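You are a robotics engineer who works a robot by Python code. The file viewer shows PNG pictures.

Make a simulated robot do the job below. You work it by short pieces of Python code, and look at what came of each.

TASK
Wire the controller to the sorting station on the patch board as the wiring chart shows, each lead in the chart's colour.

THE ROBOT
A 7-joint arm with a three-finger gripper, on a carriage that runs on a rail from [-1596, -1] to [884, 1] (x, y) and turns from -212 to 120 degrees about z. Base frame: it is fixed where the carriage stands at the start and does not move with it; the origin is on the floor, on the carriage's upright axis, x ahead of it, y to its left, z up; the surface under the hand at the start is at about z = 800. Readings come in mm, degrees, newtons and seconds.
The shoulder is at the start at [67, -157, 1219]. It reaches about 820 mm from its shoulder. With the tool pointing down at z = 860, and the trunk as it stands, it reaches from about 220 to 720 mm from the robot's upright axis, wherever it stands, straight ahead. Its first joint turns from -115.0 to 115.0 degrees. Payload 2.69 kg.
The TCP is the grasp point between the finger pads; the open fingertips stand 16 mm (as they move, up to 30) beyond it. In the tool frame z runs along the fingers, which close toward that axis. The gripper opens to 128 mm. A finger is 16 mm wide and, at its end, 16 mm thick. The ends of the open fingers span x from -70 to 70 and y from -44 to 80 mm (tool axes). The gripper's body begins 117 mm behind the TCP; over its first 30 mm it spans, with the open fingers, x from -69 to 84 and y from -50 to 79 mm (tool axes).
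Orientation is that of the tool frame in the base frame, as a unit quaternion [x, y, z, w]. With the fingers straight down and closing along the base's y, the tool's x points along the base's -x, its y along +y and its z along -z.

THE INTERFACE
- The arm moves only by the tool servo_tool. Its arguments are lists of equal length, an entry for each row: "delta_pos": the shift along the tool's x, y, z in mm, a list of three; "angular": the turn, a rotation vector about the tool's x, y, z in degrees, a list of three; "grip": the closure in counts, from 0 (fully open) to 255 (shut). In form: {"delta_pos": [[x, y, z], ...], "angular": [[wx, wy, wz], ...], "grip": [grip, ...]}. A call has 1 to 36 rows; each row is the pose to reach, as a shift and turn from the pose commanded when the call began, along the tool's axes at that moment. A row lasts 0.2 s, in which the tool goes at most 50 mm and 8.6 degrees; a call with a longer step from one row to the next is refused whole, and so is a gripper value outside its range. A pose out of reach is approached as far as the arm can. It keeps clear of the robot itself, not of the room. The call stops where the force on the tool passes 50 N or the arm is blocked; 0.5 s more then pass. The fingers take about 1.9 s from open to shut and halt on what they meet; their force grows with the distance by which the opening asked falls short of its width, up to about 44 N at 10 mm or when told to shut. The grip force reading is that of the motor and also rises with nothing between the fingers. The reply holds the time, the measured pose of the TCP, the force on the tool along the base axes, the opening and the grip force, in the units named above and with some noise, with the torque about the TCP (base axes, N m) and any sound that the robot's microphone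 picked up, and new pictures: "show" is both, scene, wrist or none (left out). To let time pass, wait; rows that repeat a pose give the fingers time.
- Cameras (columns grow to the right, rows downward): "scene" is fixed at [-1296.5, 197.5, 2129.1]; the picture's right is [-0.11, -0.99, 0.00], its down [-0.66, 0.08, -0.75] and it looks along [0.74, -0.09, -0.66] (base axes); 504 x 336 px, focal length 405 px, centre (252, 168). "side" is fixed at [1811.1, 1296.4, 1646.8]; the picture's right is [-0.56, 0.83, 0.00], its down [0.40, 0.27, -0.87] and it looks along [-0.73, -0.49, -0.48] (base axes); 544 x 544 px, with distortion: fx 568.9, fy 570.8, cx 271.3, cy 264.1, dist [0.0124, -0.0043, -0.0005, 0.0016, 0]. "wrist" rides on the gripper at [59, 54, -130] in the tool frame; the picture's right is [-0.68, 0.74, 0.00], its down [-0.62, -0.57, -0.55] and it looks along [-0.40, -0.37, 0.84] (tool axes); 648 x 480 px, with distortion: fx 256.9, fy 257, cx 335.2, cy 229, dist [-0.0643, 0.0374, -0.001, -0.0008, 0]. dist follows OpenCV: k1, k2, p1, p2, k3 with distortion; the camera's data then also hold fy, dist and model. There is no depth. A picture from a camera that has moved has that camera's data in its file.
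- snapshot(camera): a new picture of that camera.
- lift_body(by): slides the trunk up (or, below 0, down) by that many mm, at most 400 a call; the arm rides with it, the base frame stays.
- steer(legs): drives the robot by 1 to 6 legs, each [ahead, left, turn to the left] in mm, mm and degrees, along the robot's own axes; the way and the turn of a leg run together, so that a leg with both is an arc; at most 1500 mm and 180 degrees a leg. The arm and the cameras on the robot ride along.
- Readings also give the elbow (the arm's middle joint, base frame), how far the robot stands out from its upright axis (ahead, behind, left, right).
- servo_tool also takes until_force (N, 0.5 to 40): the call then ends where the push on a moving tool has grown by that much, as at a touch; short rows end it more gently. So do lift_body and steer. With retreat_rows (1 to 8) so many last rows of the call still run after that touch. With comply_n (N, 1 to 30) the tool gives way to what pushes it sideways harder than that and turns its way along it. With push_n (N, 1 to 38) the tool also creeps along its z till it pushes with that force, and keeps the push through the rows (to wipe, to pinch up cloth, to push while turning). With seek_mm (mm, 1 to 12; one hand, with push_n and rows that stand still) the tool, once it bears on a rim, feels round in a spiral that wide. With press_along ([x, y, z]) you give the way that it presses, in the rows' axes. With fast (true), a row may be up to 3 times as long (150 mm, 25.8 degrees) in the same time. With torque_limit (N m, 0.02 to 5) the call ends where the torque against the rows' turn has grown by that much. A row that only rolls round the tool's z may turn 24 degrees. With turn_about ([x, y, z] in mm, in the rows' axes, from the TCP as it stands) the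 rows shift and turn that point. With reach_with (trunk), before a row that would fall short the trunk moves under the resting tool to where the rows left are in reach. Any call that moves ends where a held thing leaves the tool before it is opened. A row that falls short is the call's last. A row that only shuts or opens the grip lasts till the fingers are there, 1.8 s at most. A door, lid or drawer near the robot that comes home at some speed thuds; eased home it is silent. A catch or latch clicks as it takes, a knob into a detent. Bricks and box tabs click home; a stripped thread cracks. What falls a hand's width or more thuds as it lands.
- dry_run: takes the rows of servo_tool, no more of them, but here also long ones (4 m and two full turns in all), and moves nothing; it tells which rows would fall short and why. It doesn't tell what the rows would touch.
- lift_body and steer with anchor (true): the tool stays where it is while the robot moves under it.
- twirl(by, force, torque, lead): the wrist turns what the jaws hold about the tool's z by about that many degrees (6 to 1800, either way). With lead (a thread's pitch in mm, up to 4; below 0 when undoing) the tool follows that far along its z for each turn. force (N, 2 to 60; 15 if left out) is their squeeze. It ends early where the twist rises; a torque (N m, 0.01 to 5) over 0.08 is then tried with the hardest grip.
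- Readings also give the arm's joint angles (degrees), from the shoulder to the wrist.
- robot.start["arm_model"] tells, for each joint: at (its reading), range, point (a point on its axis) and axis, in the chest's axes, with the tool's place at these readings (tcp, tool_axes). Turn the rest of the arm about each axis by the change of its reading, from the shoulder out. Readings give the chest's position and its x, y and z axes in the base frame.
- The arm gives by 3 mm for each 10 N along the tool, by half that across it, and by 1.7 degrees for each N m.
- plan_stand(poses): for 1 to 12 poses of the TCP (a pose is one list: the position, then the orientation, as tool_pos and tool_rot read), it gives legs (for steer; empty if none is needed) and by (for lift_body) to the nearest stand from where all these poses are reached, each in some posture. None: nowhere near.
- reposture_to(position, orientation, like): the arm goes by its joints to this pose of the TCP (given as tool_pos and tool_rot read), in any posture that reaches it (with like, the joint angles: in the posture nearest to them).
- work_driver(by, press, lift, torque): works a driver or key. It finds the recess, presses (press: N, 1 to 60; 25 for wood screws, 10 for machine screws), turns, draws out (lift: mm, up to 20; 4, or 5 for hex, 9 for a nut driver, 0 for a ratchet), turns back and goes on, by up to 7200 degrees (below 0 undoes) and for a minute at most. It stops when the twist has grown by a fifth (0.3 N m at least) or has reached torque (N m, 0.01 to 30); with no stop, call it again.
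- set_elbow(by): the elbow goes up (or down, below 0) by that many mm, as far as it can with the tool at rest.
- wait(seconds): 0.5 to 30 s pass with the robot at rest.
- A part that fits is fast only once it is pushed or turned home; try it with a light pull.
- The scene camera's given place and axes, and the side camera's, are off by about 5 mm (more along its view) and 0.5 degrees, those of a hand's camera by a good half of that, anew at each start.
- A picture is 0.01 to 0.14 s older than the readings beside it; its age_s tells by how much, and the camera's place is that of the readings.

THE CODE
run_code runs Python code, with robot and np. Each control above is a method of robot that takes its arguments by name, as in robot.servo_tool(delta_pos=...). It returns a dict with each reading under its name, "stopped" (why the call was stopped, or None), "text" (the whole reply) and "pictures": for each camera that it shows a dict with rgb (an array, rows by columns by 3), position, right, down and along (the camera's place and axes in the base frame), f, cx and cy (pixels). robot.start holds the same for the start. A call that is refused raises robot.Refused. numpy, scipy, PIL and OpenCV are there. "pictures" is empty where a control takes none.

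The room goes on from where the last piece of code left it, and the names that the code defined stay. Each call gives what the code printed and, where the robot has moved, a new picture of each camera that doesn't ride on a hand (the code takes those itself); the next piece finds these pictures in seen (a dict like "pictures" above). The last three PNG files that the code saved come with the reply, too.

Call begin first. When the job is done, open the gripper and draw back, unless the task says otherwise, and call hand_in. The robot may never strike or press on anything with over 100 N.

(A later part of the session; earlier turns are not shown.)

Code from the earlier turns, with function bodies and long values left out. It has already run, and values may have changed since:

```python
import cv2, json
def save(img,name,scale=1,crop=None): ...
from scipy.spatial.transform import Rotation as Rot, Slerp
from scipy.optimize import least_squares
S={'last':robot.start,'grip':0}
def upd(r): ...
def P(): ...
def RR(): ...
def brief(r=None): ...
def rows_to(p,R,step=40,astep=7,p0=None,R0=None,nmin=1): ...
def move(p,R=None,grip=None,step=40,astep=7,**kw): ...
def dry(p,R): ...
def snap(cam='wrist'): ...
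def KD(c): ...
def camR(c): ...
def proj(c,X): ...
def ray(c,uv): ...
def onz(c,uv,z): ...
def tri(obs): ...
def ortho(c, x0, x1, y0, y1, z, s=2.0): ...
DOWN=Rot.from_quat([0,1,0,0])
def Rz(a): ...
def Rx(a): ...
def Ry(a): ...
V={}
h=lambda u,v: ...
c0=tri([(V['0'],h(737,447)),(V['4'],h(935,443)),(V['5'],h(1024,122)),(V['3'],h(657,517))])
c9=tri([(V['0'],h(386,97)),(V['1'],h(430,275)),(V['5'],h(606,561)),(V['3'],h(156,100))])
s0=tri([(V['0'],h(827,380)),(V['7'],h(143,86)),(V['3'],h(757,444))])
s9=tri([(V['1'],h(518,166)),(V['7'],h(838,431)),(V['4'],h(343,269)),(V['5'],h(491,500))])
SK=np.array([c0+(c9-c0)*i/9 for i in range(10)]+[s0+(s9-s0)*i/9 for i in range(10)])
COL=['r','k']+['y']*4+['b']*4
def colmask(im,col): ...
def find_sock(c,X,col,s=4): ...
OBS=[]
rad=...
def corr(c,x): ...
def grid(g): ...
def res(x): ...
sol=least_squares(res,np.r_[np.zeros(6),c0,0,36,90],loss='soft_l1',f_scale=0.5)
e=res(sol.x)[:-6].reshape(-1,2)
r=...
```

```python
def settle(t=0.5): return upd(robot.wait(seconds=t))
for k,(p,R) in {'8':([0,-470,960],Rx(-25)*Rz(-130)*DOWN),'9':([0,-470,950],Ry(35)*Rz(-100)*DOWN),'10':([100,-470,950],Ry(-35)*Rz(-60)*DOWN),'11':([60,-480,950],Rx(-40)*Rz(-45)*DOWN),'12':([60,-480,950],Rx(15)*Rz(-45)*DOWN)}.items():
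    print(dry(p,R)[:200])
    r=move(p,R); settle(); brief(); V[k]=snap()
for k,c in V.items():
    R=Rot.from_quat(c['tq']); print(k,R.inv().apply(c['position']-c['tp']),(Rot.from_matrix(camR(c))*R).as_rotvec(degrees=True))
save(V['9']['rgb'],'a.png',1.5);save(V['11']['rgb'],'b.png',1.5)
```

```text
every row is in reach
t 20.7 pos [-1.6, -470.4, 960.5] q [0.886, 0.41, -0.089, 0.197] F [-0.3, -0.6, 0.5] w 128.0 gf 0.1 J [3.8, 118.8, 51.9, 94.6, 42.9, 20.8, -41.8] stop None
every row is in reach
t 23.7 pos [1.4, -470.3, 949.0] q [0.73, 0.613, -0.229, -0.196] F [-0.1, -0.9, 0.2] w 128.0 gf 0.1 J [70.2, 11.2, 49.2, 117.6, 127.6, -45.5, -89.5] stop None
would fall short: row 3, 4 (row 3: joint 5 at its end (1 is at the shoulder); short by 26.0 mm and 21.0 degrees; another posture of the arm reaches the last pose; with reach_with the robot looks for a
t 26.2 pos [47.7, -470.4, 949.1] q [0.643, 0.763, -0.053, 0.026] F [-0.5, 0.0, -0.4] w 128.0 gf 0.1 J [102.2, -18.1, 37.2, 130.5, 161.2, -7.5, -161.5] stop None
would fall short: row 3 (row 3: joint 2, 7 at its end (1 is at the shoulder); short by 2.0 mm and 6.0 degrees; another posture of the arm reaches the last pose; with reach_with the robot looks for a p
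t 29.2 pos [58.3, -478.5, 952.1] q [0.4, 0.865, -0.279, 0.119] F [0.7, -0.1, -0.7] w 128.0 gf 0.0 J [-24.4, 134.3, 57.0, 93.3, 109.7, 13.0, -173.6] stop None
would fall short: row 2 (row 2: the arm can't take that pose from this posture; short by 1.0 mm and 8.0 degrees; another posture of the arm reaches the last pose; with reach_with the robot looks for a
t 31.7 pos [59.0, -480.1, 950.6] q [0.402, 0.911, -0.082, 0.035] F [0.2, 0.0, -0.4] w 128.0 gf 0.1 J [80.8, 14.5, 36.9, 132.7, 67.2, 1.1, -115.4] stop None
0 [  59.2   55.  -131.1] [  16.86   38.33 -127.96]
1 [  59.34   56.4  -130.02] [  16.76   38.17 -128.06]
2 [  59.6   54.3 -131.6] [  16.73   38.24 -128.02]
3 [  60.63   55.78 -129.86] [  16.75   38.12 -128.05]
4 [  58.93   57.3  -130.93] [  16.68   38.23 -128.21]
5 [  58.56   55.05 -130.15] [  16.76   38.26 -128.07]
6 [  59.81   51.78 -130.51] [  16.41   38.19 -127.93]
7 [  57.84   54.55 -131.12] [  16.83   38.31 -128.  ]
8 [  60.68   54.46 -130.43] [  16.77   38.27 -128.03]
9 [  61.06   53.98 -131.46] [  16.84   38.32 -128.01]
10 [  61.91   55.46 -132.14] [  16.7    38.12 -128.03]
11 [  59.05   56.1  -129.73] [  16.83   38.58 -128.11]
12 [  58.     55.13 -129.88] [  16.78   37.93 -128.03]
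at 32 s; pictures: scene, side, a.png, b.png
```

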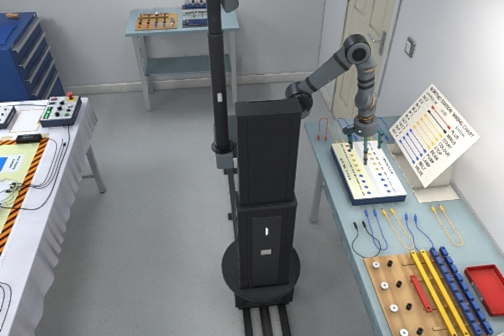

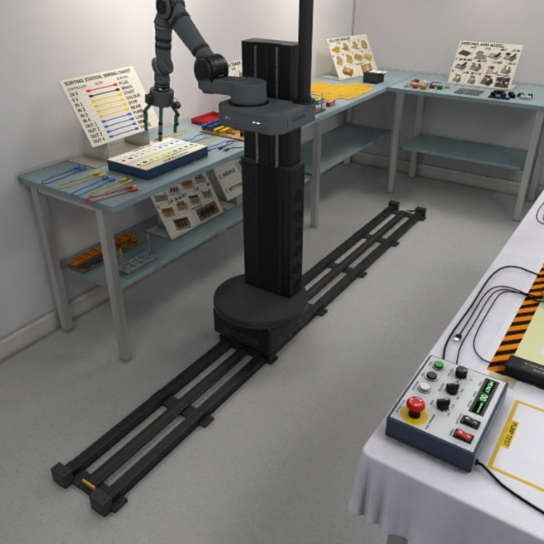

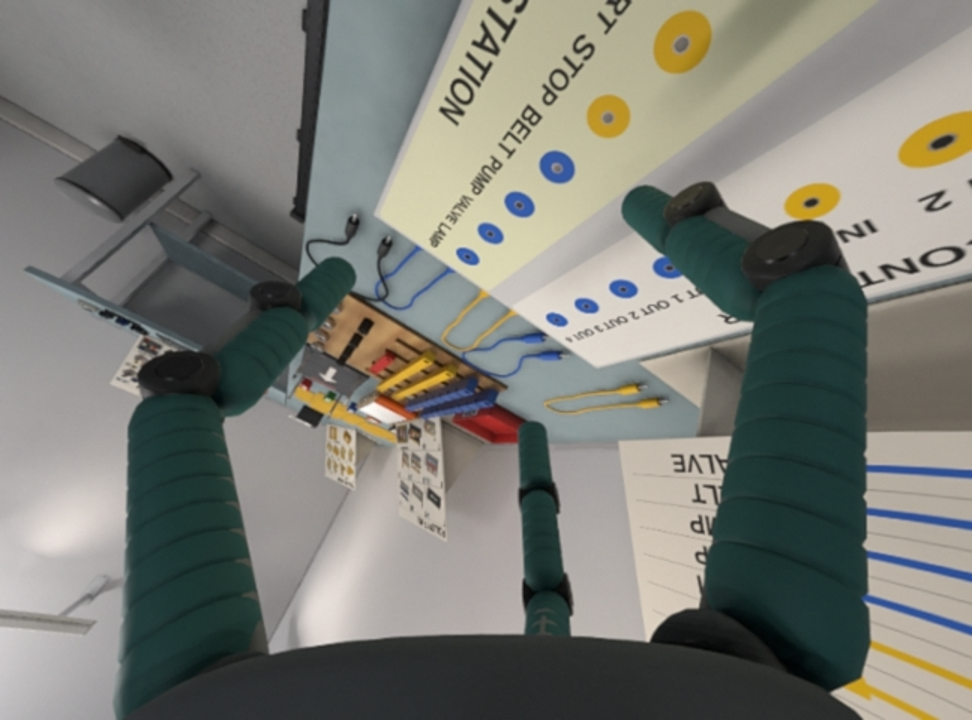

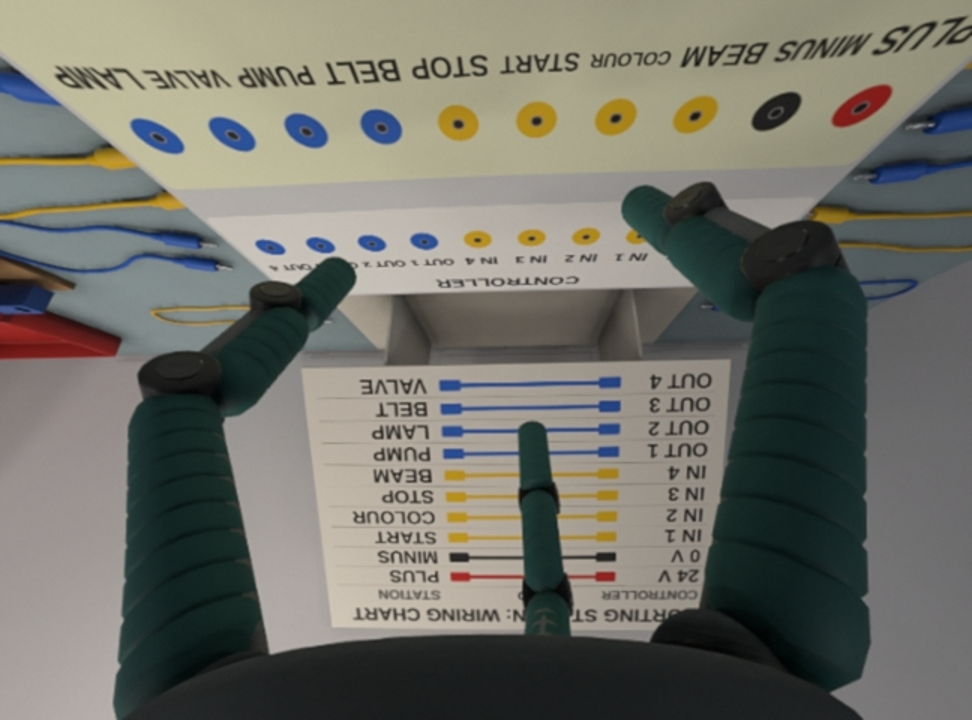

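```python
SK=grid([221,-549.5,855,0,36,90])
def getobs(V,SK):
    OBS=[]
    for k,c in V.items():
        for i in range(20):
            o=find_sock(c,SK[i],COL[i%10])
            if o is not None: OBS.append((k,i,o[0]))
    return OBS
OBS=getobs(V,SK); print(len(OBS),{k:sum(o[0]==k for o in OBS) for k in V})
Rct0=Rot.from_rotvec([16.77,38.25,-128.04],degrees=True)  # tool->cam
def fromtool(c,x):
    c=dict(c); R=Rot.from_quat(c['tq'])
    c['position']=c['tp']+R.apply(np.array([59.5,55,-130.6])+x[:3])
    M=(Rot.from_rotvec(x[3:6],degrees=True)*Rct0*R.inv()).as_matrix()
    c['right'],c['down'],c['along']=M
    return c
for name,fn in (('cam',corr),('tool',fromtool)):
    def res(x):
        G=grid(x[6:12]); out=[]
        for k in V:
            ii=[o[1] for o in OBS if o[0]==k]
            if ii: out.append((proj(fn(V[k],x),G[ii])-np.array([o[2] for o in OBS if o[0]==k])).ravel())
        return np.concatenate(out)
    sol=least_squares(res,np.r_[np.zeros(6),221,-549.5,855,0,36,90])
    print(name,sol.x, np.sqrt(np.mean(res(sol.x)**2)))
    e=res(sol.x).reshape(-1,2)
    print({k:np.round(np.mean([e[j] for j,o in enumerate(OBS) if o[0]==k],axis=0),1).tolist() for k in V})
```

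```text
207 {'0': 18, '1': 20, '2': 19, '3': 17, '4': 15, '5': 17, '6': 18, '7': 14, '8': 13, '9': 9, '10': 15, '11': 17, '12': 15}
cam [   0.31   -0.36   -6.49   -0.1     0.03   -0.09  225.26 -549.62  850.16   -0.04   37.05   90.12] 0.5968216646499146
{'0': [0.3, -0.3], '1': [-0.1, 0.5], '2': [0.5, 0.3], '3': [0.6, 0.6], '4': [-0.6, 0.1], '5': [-0.8, -0.8], '6': [0.4, -0.8], '7': [0.0, -0.3], '8': [-0.0, 0.4], '9': [0.1, 1.1], '10': [0.3, 1.1], '11': [0.3, -0.3], '12': [-0.9, -0.9]}
tool [   1.09    4.45   -2.25    0.08    0.58   -0.4   223.75 -552.73  848.78   -0.58   36.94   89.91] 0.6593941405580012
{'0': [-0.3, 0.4], '1': [0.5, -0.4], '2': [0.2, 0.9], '3': [-1.0, -0.5], '4': [0.5, -0.1], '5': [0.9, 0.3], '6': [-1.1, -0.9], '7': [1.5, 0.2], '8': [-1.1, -0.0], '9': [-0.4, 0.2], '10': [-0.2, -0.2], '11': [0.1, 0.2], '12': [0.3, -0.2]}
at 32 s; pictures: none, as the robot has not moved
```

```python
keys=list(V)
def percam(c,y):
    c=dict(c); c['position']=np.array(c['position'])+y[:3]
    c['right'],c['down'],c['along']=camR(c)@Rot.from_rotvec(y[3:6],degrees=True).as_matrix().T
    return c
def res(x,full=False):
    G=grid(x[6:12]); out=[]
    for n,k in enumerate(keys):
        ii=[o[1] for o in OBS if o[0]==k]
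        out.append((proj(percam(corr(V[k],x),x[12+6*n:18+6*n]),G[ii])-np.array([o[2] for o in OBS if o[0]==k])).ravel())
    Y=x[12:].reshape(-1,6)
    if full: return np.concatenate(out)
    return np.r_[np.concatenate(out)/0.15,(Y[:,:3]/1.0).ravel(),(Y[:,3:]/0.15).ravel(),x[:3]/3,x[3:6]/0.3]
sol=least_squares(res,np.r_[np.zeros(6),225,-549.5,852,0,37,90,np.zeros(6*len(keys))])
print(sol.x[:12],np.sqrt(np.mean(res(sol.x,True)**2)))
for n,k in enumerate(keys):
    c=V[k];R=Rot.from_quat(c['tq'])
    print(k,sol.x[12+6*n:18+6*n],'tool-cam',fromtool(c,np.zeros(6))['position']-c['position'])
e=res(sol.x,True).reshape(-1,2)
G=grid(sol.x[6:12])
for i in range(20):
    d=[]
    for n,k in enumerate(keys):
        c=percam(corr(V[k],sol.x),sol.x[12+6*n:18+6*n])
        for o in OBS:
            if o[0]==k and o[1]==i: d.append(onz(c,o[2],G[i][2])[0]-G[i])
    print(i,np.mean(d,0),np.std(d,0))
```

```text
[   0.96   -0.69   -5.11   -0.08    0.16   -0.06  224.42 -549.83  849.9    -0.08   36.94   89.85] 0.042607398242223746
0 [ 0.1   0.45  0.16  0.05  0.07 -0.05] tool-cam [-0.3  0.  -0.5]
1 [-0.12 -0.18  0.44 -0.06 -0.02  0.03] tool-cam [-0.16 -1.4   0.58]
2 [ 1.22 -0.38 -0.45  0.04 -0.03 -0.  ] tool-cam [ 0.1  0.7 -1. ]
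3 [ 0.65  0.11  0.65 -0.02  0.08  0.01] tool-cam [ 1.13 -0.78  0.74]
4 [-0.76 -0.06  0.24 -0.01  0.06  0.04] tool-cam [-2.02 -1.23 -0.34]
5 [-0.16  0.72 -0.68  0.03 -0.01  0.03] tool-cam [0.11 0.94 0.45]
6 [ 0.59 -0.93 -0.15 -0.09  0.02 -0.06] tool-cam [ 0.8  -3.13  0.1 ]
7 [ 0.07 -0.45 -0.57 -0.04 -0.01 -0.04] tool-cam [ 1.41 -0.99 -0.53]
8 [-0.25  0.29  0.14 -0.02  0.03  0.07] tool-cam [-0.36 -1.06  0.68]
9 [-0.24 -0.52 -0.12 -0.07  0.01  0.04] tool-cam [ 0.11 -1.7  -1.14]
10 [-0.15 -0.96 -0.16 -0.08  0.06  0.  ] tool-cam [-0.08 -2.62 -1.24]
11 [ 0.04  0.59  0.13  0.05  0.02 -0.02] tool-cam [-1.11  0.21  0.94]
12 [-0.98  1.3   0.35 -0.03 -0.   -0.06] tool-cam [-1.11  1.14  0.53]
0 [0.   0.02 0.  ] [0.06 0.05 0.  ]
1 [0.02 0.   0.  ] [0.04 0.09 0.  ]
2 [-0.   -0.04  0.  ] [0.06 0.06 0.  ]
3 [-0.04 -0.01  0.  ] [0.05 0.04 0.  ]
4 [-0.05  0.02  0.  ] [0.06 0.04 0.  ]
5 [0.02 0.   0.  ] [0.05 0.04 0.  ]
6 [-0.09 -0.    0.  ] [0.05 0.04 0.  ]
7 [-0.01 -0.01  0.  ] [0.04 0.03 0.  ]
8 [ 0. -0.  0.] [0.04 0.04 0.  ]
9 [-0.02  0.    0.  ] [0.05 0.05 0.  ]
10 [0.02 0.03 0.  ] [0.05 0.04 0.  ]
11 [0.01 0.02 0.  ] [0.04 0.05 0.  ]
12 [-0.01  0.01  0.  ] [0.03 0.05 0.  ]
13 [0.01 0.01 0.  ] [0.05 0.03 0.  ]
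14 [-0.01 -0.01  0.  ] [0.03 0.04 0.  ]
15 [ 0.06 -0.    0.  ] [0.04 0.03 0.  ]
16 [-0.04  0.03  0.  ] [0.02 0.02 0.  ]
17 [ 0.04 -0.    0.  ] [0.02 0.04 0.  ]
18 [0.01 0.01 0.  ] [0.03 0.03 0.  ]
19 [ 0.02 -0.    0.  ] [0.06 0.04 0.  ]
at 32 s; pictures: none, as the robot has not moved
```

```python
XC=sol.x[:6].copy(); SK=grid([224.7,-549.9,849.8,-0.08,37,90])
J0=[87.5,0.1,22.2,109.6,-15.0,56.3,-102.6]
r=move([60,-470,1030],RR()); 
r=upd(robot.reposture_to(position=[80,-470,1030],orientation=[0,1,0,0],like=J0)); brief()
def grip(g,n=1,**kw):
    S['grip']=int(g)
    return upd(robot.servo_tool(delta_pos=[[0,0,0]]*n,angular=[[0,0,0]]*n,grip=[int(g)]*n,**kw))
GI={}
for g in (100,160,190,210,225,240,255):
    r=grip(g,2); print(g,r['grip_width'],r['grip_force']); GI[g]=snap()
im=np.vstack([np.hstack([GI[g]['rgb'] for g in (160,190)]),np.hstack([GI[g]['rgb'] for g in (225,255)])])
save(im,'a.png',1.2)
save(snap('side')['rgb'],'b.png',6,(100,20,220,160))
save(GI[255]['rgb'],'c.png',4,(200,140,480,400))
```

```text
t 35.1 pos [79.8, -469.7, 1029.9] q [-0.004, 1.0, 0.001, 0.0] F [0.2, -0.1, -0.6] w 128.0 gf 0.1 J [78.5, 13.6, 25.9, 120.2, -10.2, 39.4, -102.5] stop None
100 78.0 0.1
160 48.1 0.0
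190 32.0 0.1
210 22.7 0.1
225 15.4 0.1
240 8.4 0.0
255 2.5 30.7
at 42 s; pictures: scene, side, a.png, b.png, c.png
```

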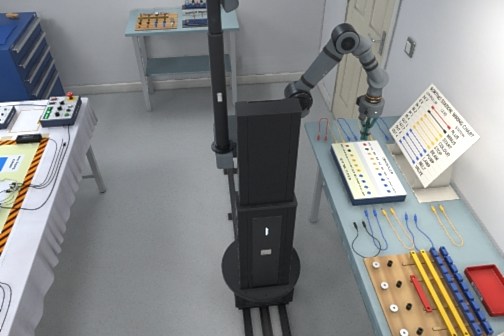

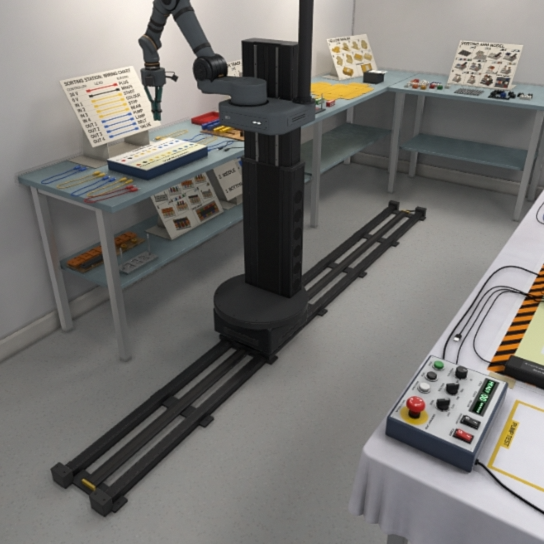

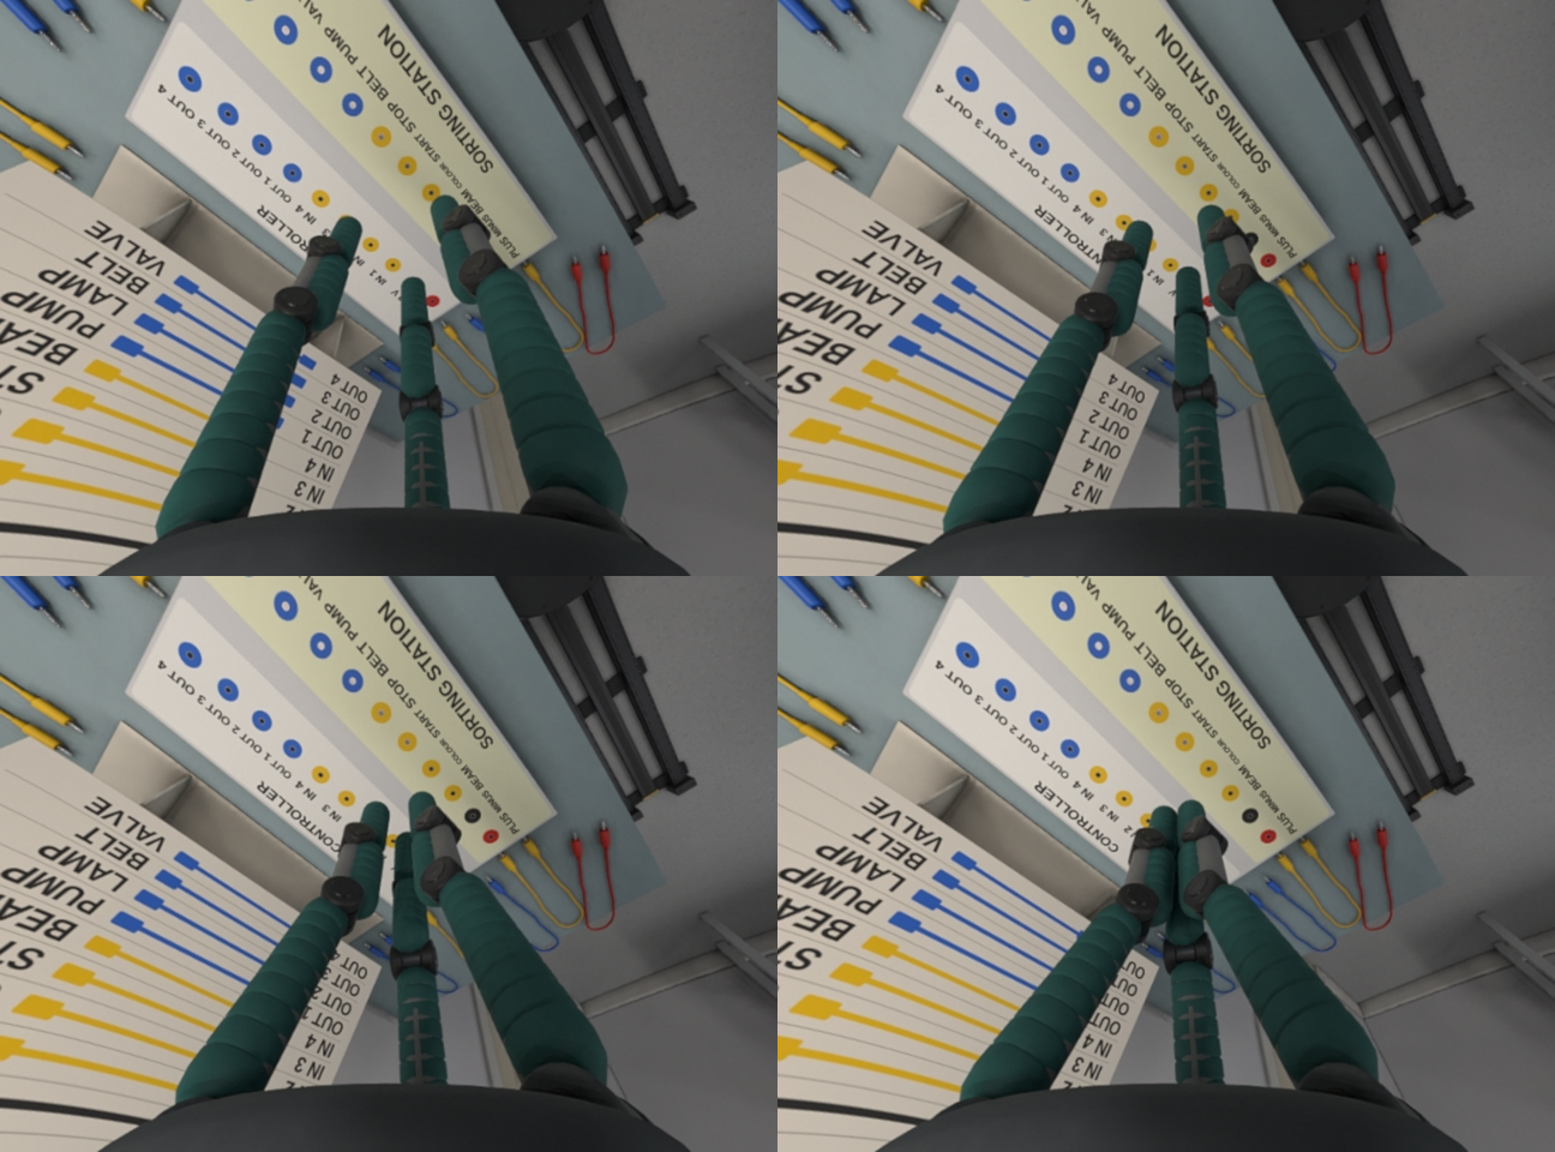

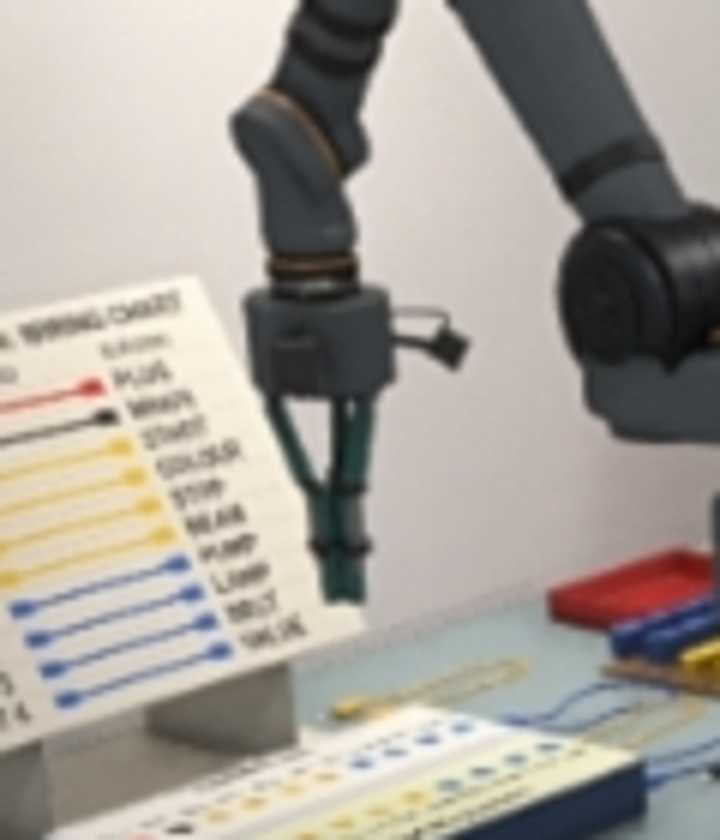

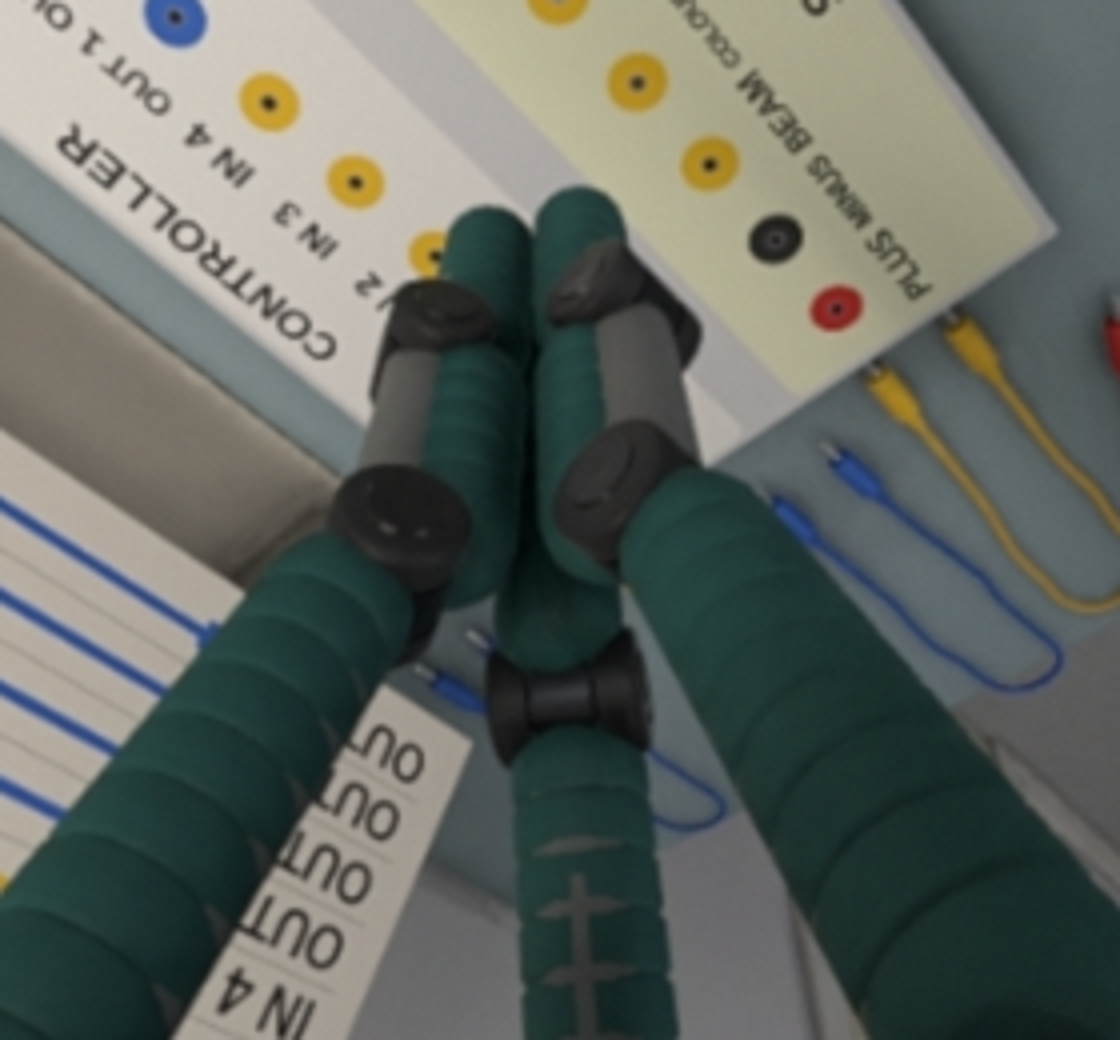

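```python
S['cp']=np.array([80,-470,1030.]); S['cR']=DOWN
def resync():
    S['cp']=P(); S['cR']=RR()
def move(p=None,R=None,grip=None,step=40,astep=7,nmin=1,hold=0,quiet=False,**kw):
    R=S['cR'] if R is None else R
    p=S['cp'] if p is None else np.array(p,float)
    if grip is not None: S['grip']=int(grip)
    while True:
        D,W=rows_to(p,R,step,astep,S['cp'],S['cR'],nmin)
        D=D+[D[-1]]*hold; W=W+[W[-1]]*hold
        more=len(D)>36
        D,W=D[:36],W[:36]
        r=upd(robot.servo_tool(delta_pos=D,angular=W,grip=[S['grip']]*len(D),**kw))
        S['cp']=S['cp']+S['cR'].apply(D[-1]); S['cR']=S['cR']*Rot.from_rotvec(W[-1],degrees=True)
        dev=np.linalg.norm(P()-S['cp']); adev=np.degrees((RR().inv()*S['cR']).magnitude())
        if r['stopped'] or dev>8 or adev>2.5:
            if not quiet: print('STOP/DEV',r['stopped'],round(dev,1),round(adev,1), [l for l in r['text'].split('\n') if 'short' in l])
            resync(); r['bad']=True; return r
        if not more: return r
def repost(p,R,like=None):
    kw={} if like is None else {'like':[float(a) for a in like]}
    r=upd(robot.reposture_to(position=[float(a) for a in p],orientation=R.as_quat().tolist(),**kw))
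    S['cp']=np.array(p,float); S['cR']=R
    if r['stopped'] or np.linalg.norm(P()-S['cp'])>5: print('REPOST DEV',r['stopped']); resync()
    return r
def cs():
    settle(); return corr(snap(),XC)
grip(0)
L={}
move([-130,-450,980],Rz(-45)*DOWN); brief(); L['a']=cs()
move([-250,-500,940],Rz(-45)*DOWN); brief(); L['b']=cs()
move([-250,-600,940],Rz(-45)*DOWN); brief(); L['c']=cs()
save(L['b']['rgb'],'a.png',2)
save(ortho(L['b'],-480,-100,-780,-300,804,2.5),'b.png')
save(ortho(L['c'],-480,-100,-780,-300,804,2.5),'c.png')
```

```text
t 45.7 pos [-130.7, -450.4, 979.8] q [0.382, 0.924, 0.001, 0.0] F [0.5, 0.6, -0.9] w 127.9 gf 0.1 J [93.2, 28.6, 37.5, 113.6, -8.6, 33.7, -85.5] stop None
t 47.4 pos [-251.2, -500.2, 940.8] q [0.382, 0.924, 0.004, 0.0] F [-0.6, 0.0, -0.4] w 127.9 gf 0.1 J [97.9, 32.0, 58.1, 76.9, -14.0, 52.9, -99.0] stop None
t 49.1 pos [-249.6, -599.8, 941.1] q [0.382, 0.924, 0.002, -0.001] F [-0.3, -0.3, -1.1] w 127.9 gf 0.1 J [109.3, 10.3, 79.5, 28.8, -24.9, 85.4, -99.4] stop None
at 50 s; pictures: scene, side, a.png, b.png, c.png
```

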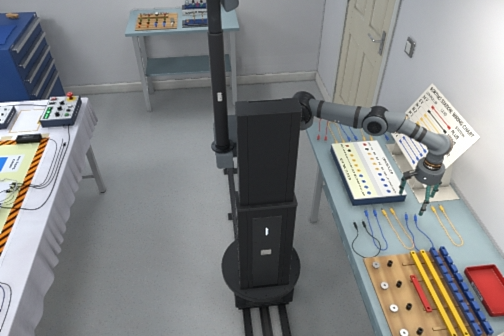

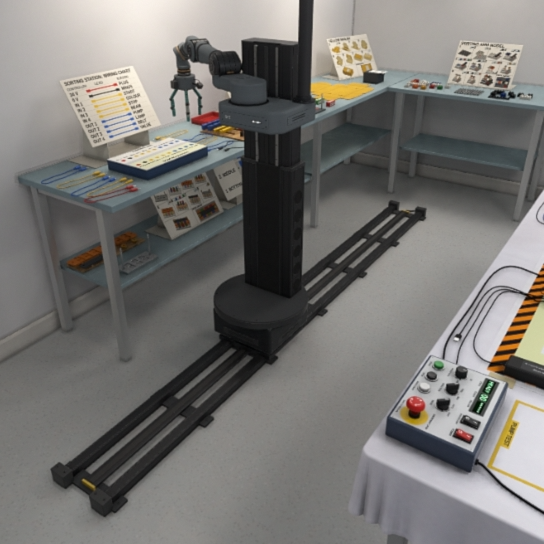

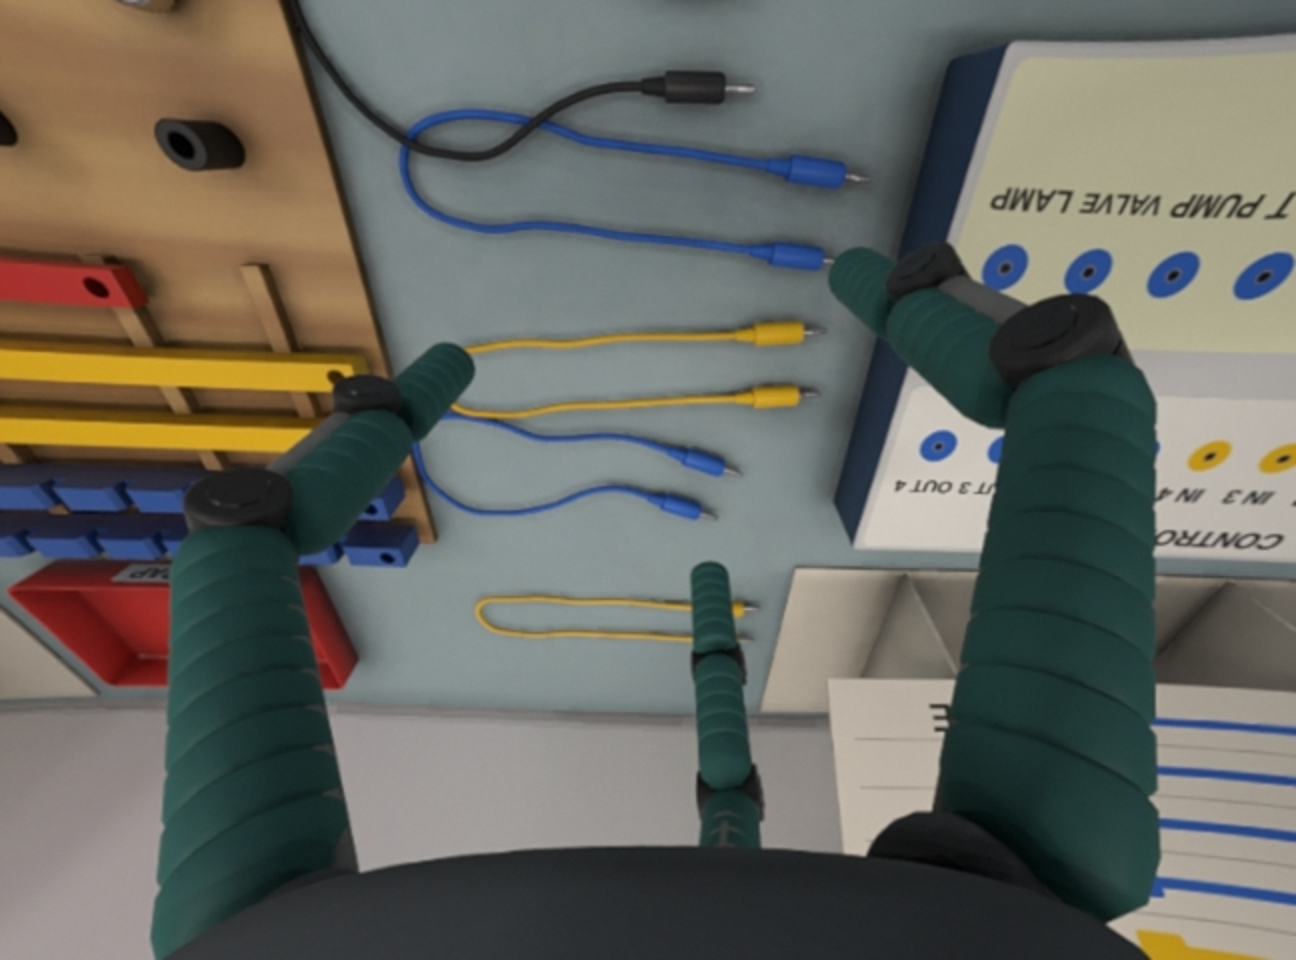

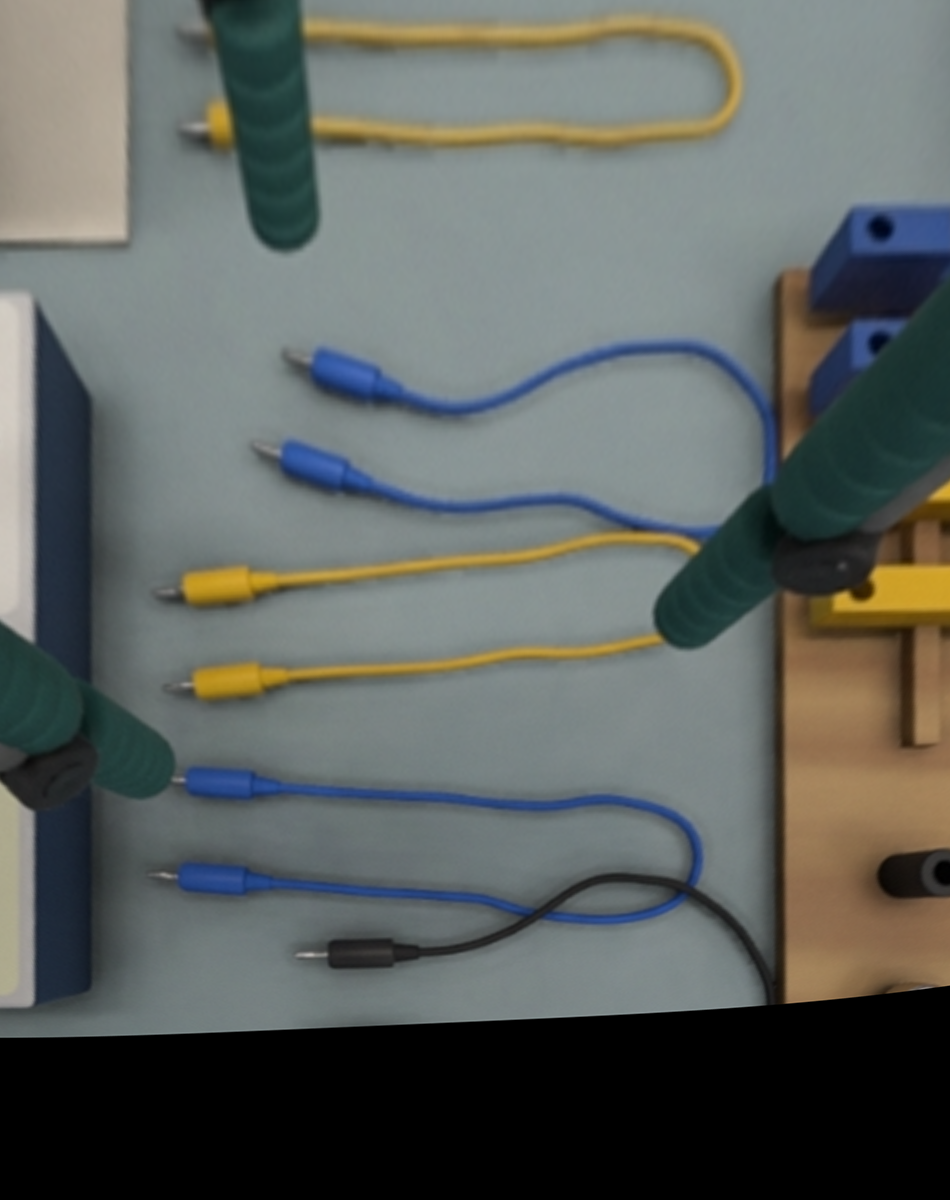

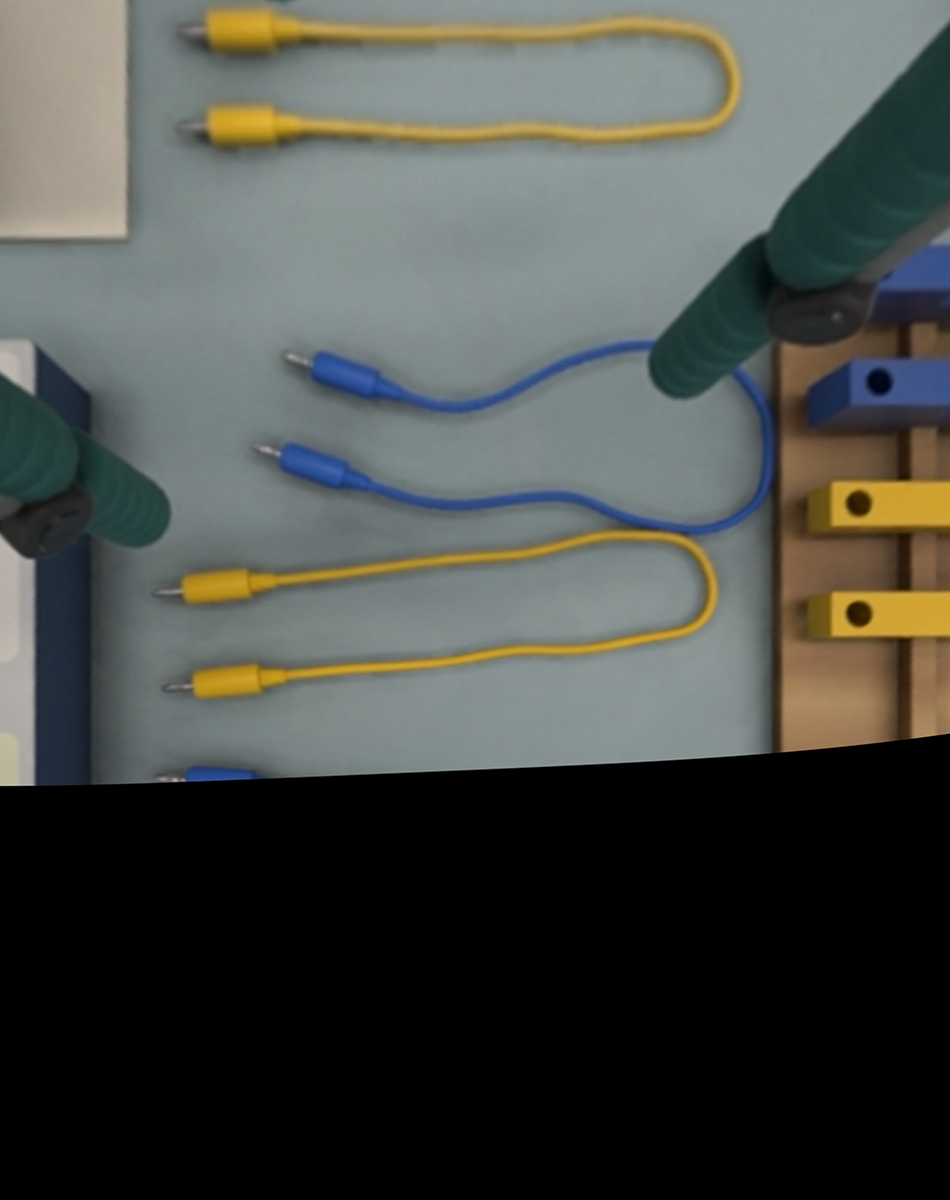

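```python
move([-250,-420,900],Rz(-45)*DOWN); L['d']=cs()
move([-260,-440,850],Rz(-45)*DOWN); brief(); L['e']=cs()
save(L['e']['rgb'],'a.png',2)
save(ortho(L['e'],-290,-150,-480,-340,806,7),'b.png')
move([-260,-440,960]); move([100,-460,960]); move([370,-450,950]); brief(); L['f']=cs()
move([370,-580,950]); brief(); L['g']=cs()
save(np.hstack([ortho(L['f'],230,560,-780,-300,805,2.2),ortho(L['g'],230,560,-780,-300,805,2.2)]),'c.png')
```

```text
t 52.5 pos [-260.0, -438.3, 848.9] q [0.382, 0.924, 0.003, -0.001] F [0.4, 0.0, -1.1] w 127.9 gf 0.1 J [82.5, 57.6, 70.8, 74.5, -10.8, 40.6, -105.3] stop None
t 59.4 pos [372.5, -450.7, 948.9] q [0.381, 0.924, 0.002, -0.001] F [0.2, -0.5, -0.7] w 127.9 gf 0.0 J [23.8, 42.8, 52.2, 88.6, -11.9, 45.7, -33.6] stop None
t 61.2 pos [370.4, -578.9, 950.8] q [0.382, 0.924, 0.002, -0.004] F [-0.3, 0.1, 0.5] w 127.9 gf 0.1 J [48.7, 17.2, 71.0, 44.9, -21.4, 76.3, -42.5] stop None
at 62 s; pictures: scene, side, a.png, b.png, c.png
```

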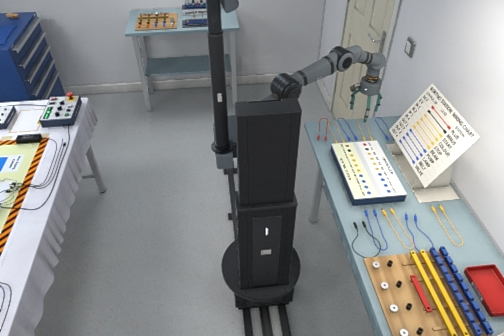

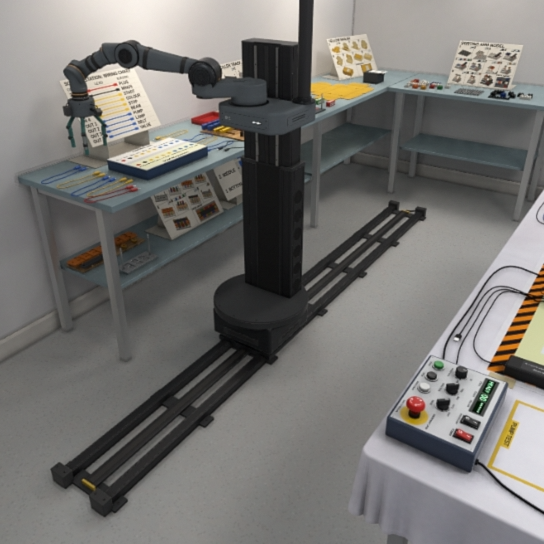

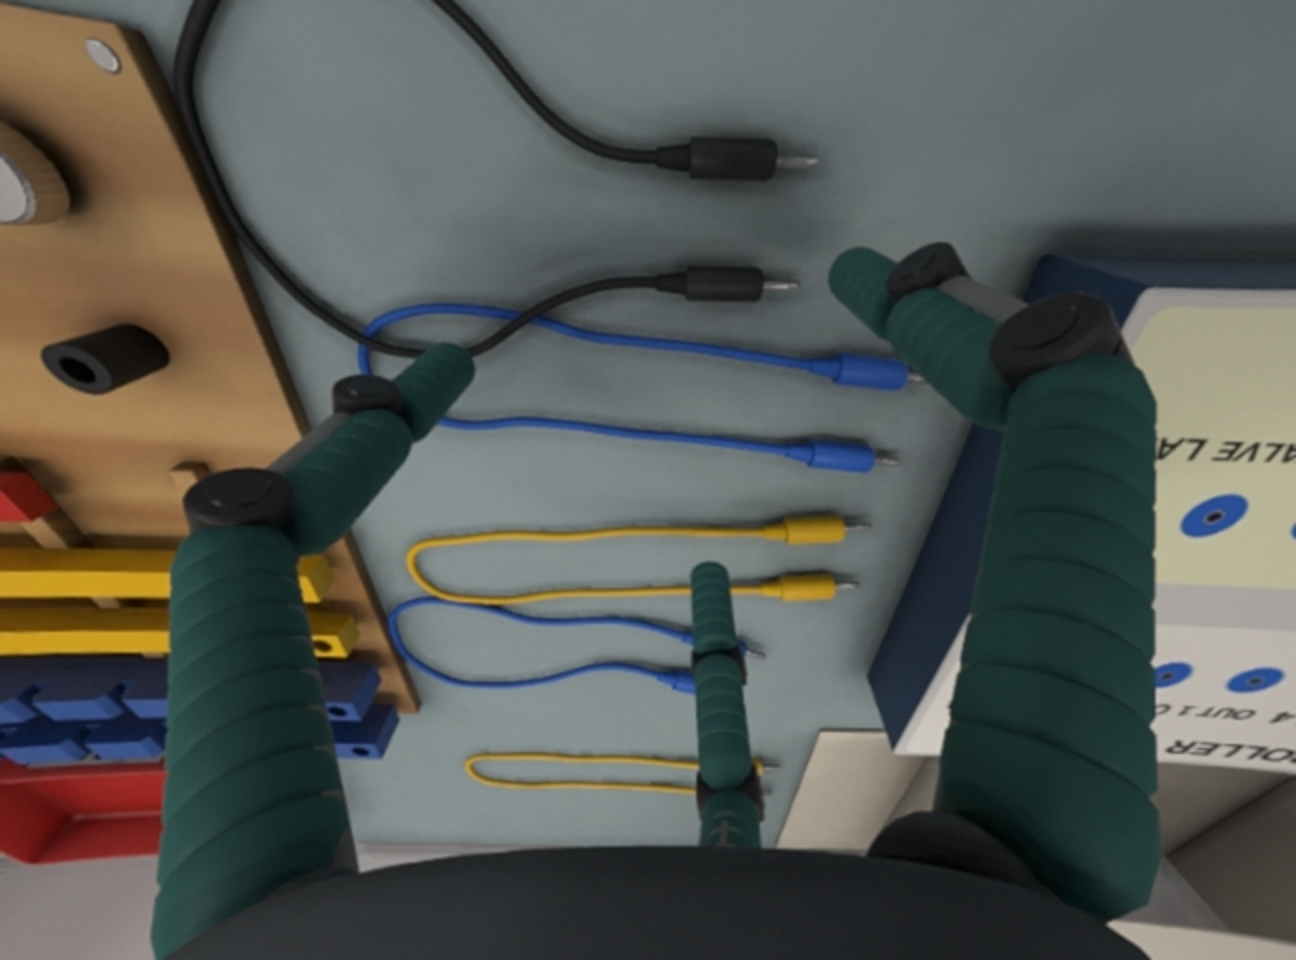

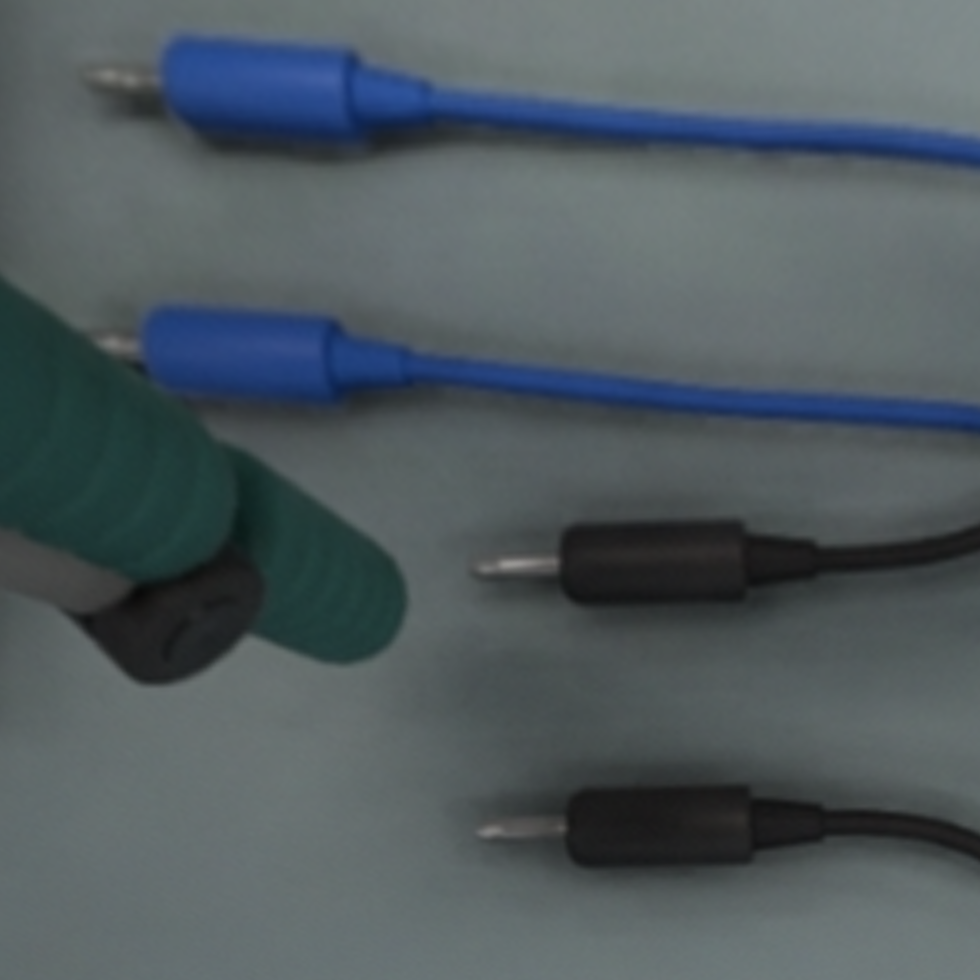

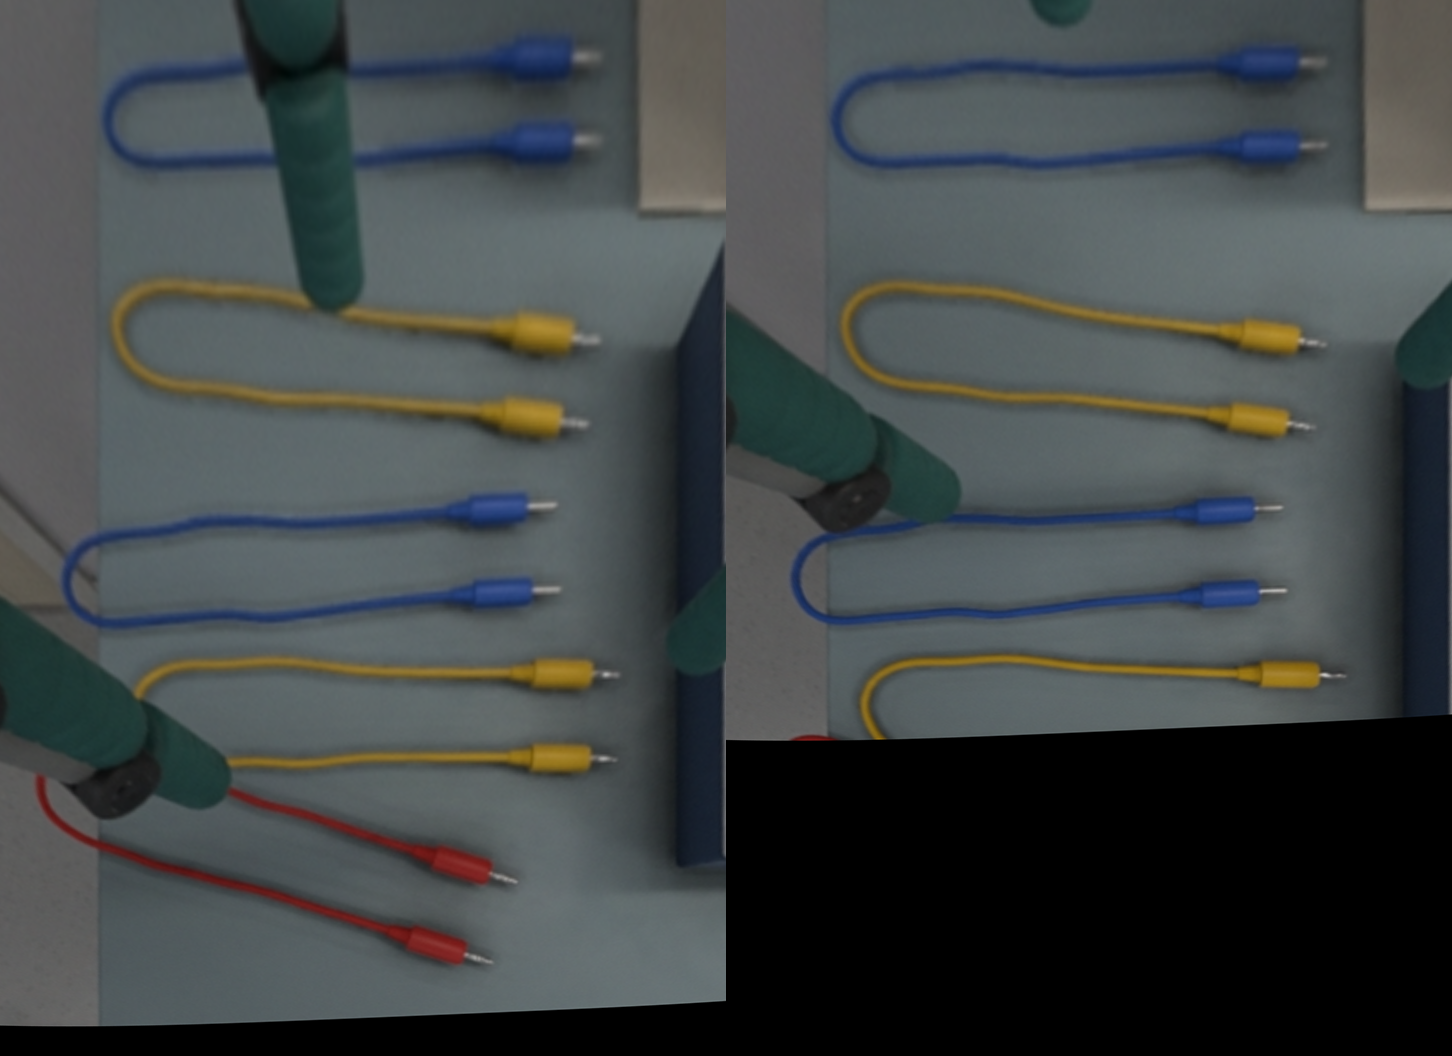

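```python
# camera in tool frame
pcs=[];Rs=[]
for k,c in list(V.items()):
    cc=corr(c,XC); R=Rot.from_quat(c['tq']); pcs.append(R.inv().apply(cc['position']-c['tp'])); Rs.append(Rot.from_matrix(camR(cc))*R)
PCT=np.mean(pcs,0); RCT=Rot.concatenate(Rs).mean()
print(PCT,RCT.as_rotvec(degrees=True))
def toolcam(c,x=np.zeros(6)):
    c=dict(c); c['position']=PCT+x[:3]; c['right'],c['down'],c['along']=(Rot.from_rotvec(x[3:6],degrees=True)*RCT).as_matrix(); return c
WG={0:128,100:78,160:48.1,190:32,210:22.7,225:15.4,240:8.4,255:2.5}
GI[0]=V['4']
FD=np.array([[0,1,0],[0.866025,-0.5,0],[-0.866025,-0.5,0]])
def sphere_outline(c,X,r,n=40):
    o=np.array(c['position']); v=X-o; D=np.linalg.norm(v); v=v/D
    a=np.cross(v,[0.3,0.5,0.1]);a/=np.linalg.norm(a);b=np.cross(v,a)
    rr=r*np.sqrt(1-(r/D)**2); cc=X-v*r*r/D; t=np.linspace(0,2*np.pi,n)
    return proj(c,cc+rr*(np.outer(np.cos(t),a)+np.outer(np.sin(t),b)))
def crop(c,ctr,H=50,s=6,polys=(),pts=()):
    x0,y0=int(round(ctr[0]-H)),int(round(ctr[1]-H))
    M=np.array([[s,0,-x0*s],[0,s,-y0*s]],float)
    im=cv2.warpAffine(np.ascontiguousarray(c['rgb']),M,(int(2*H*s),int(2*H*s)),flags=cv2.INTER_CUBIC)
    for pl,col in polys:
        cv2.polylines(im,[np.round((np.array(pl)-[x0,y0])*s*16).astype(np.int32)],False,col,1,cv2.LINE_AA,4)
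    for q,col in pts:
        cv2.drawMarker(im,tuple(np.round((np.array(q)-[x0,y0])*s).astype(int).tolist()),col,cv2.MARKER_CROSS,12,1)
    return im
ims=[]
for g,zt in ((100,27),(160,30),(210,28),(225,27)):
    c=toolcam(GI[g]); d=WG[g]/2+8
    pl=[(sphere_outline(c,FD[i]*d+[0,0,zt-8],8),(255,0,0)) for i in range(3)]
    ims.append(crop(c,(335,215),70 if g==100 else 50,(4.286 if g==100 else 6),pl)[:600,:600])
save(np.vstack([np.hstack(ims[:2]),np.hstack(ims[2:])]),'a.png')
```

```text
[  61.42   58.02 -134.59] [  16.55   38.22 -128.17]
at 62 s; pictures: a.png
```

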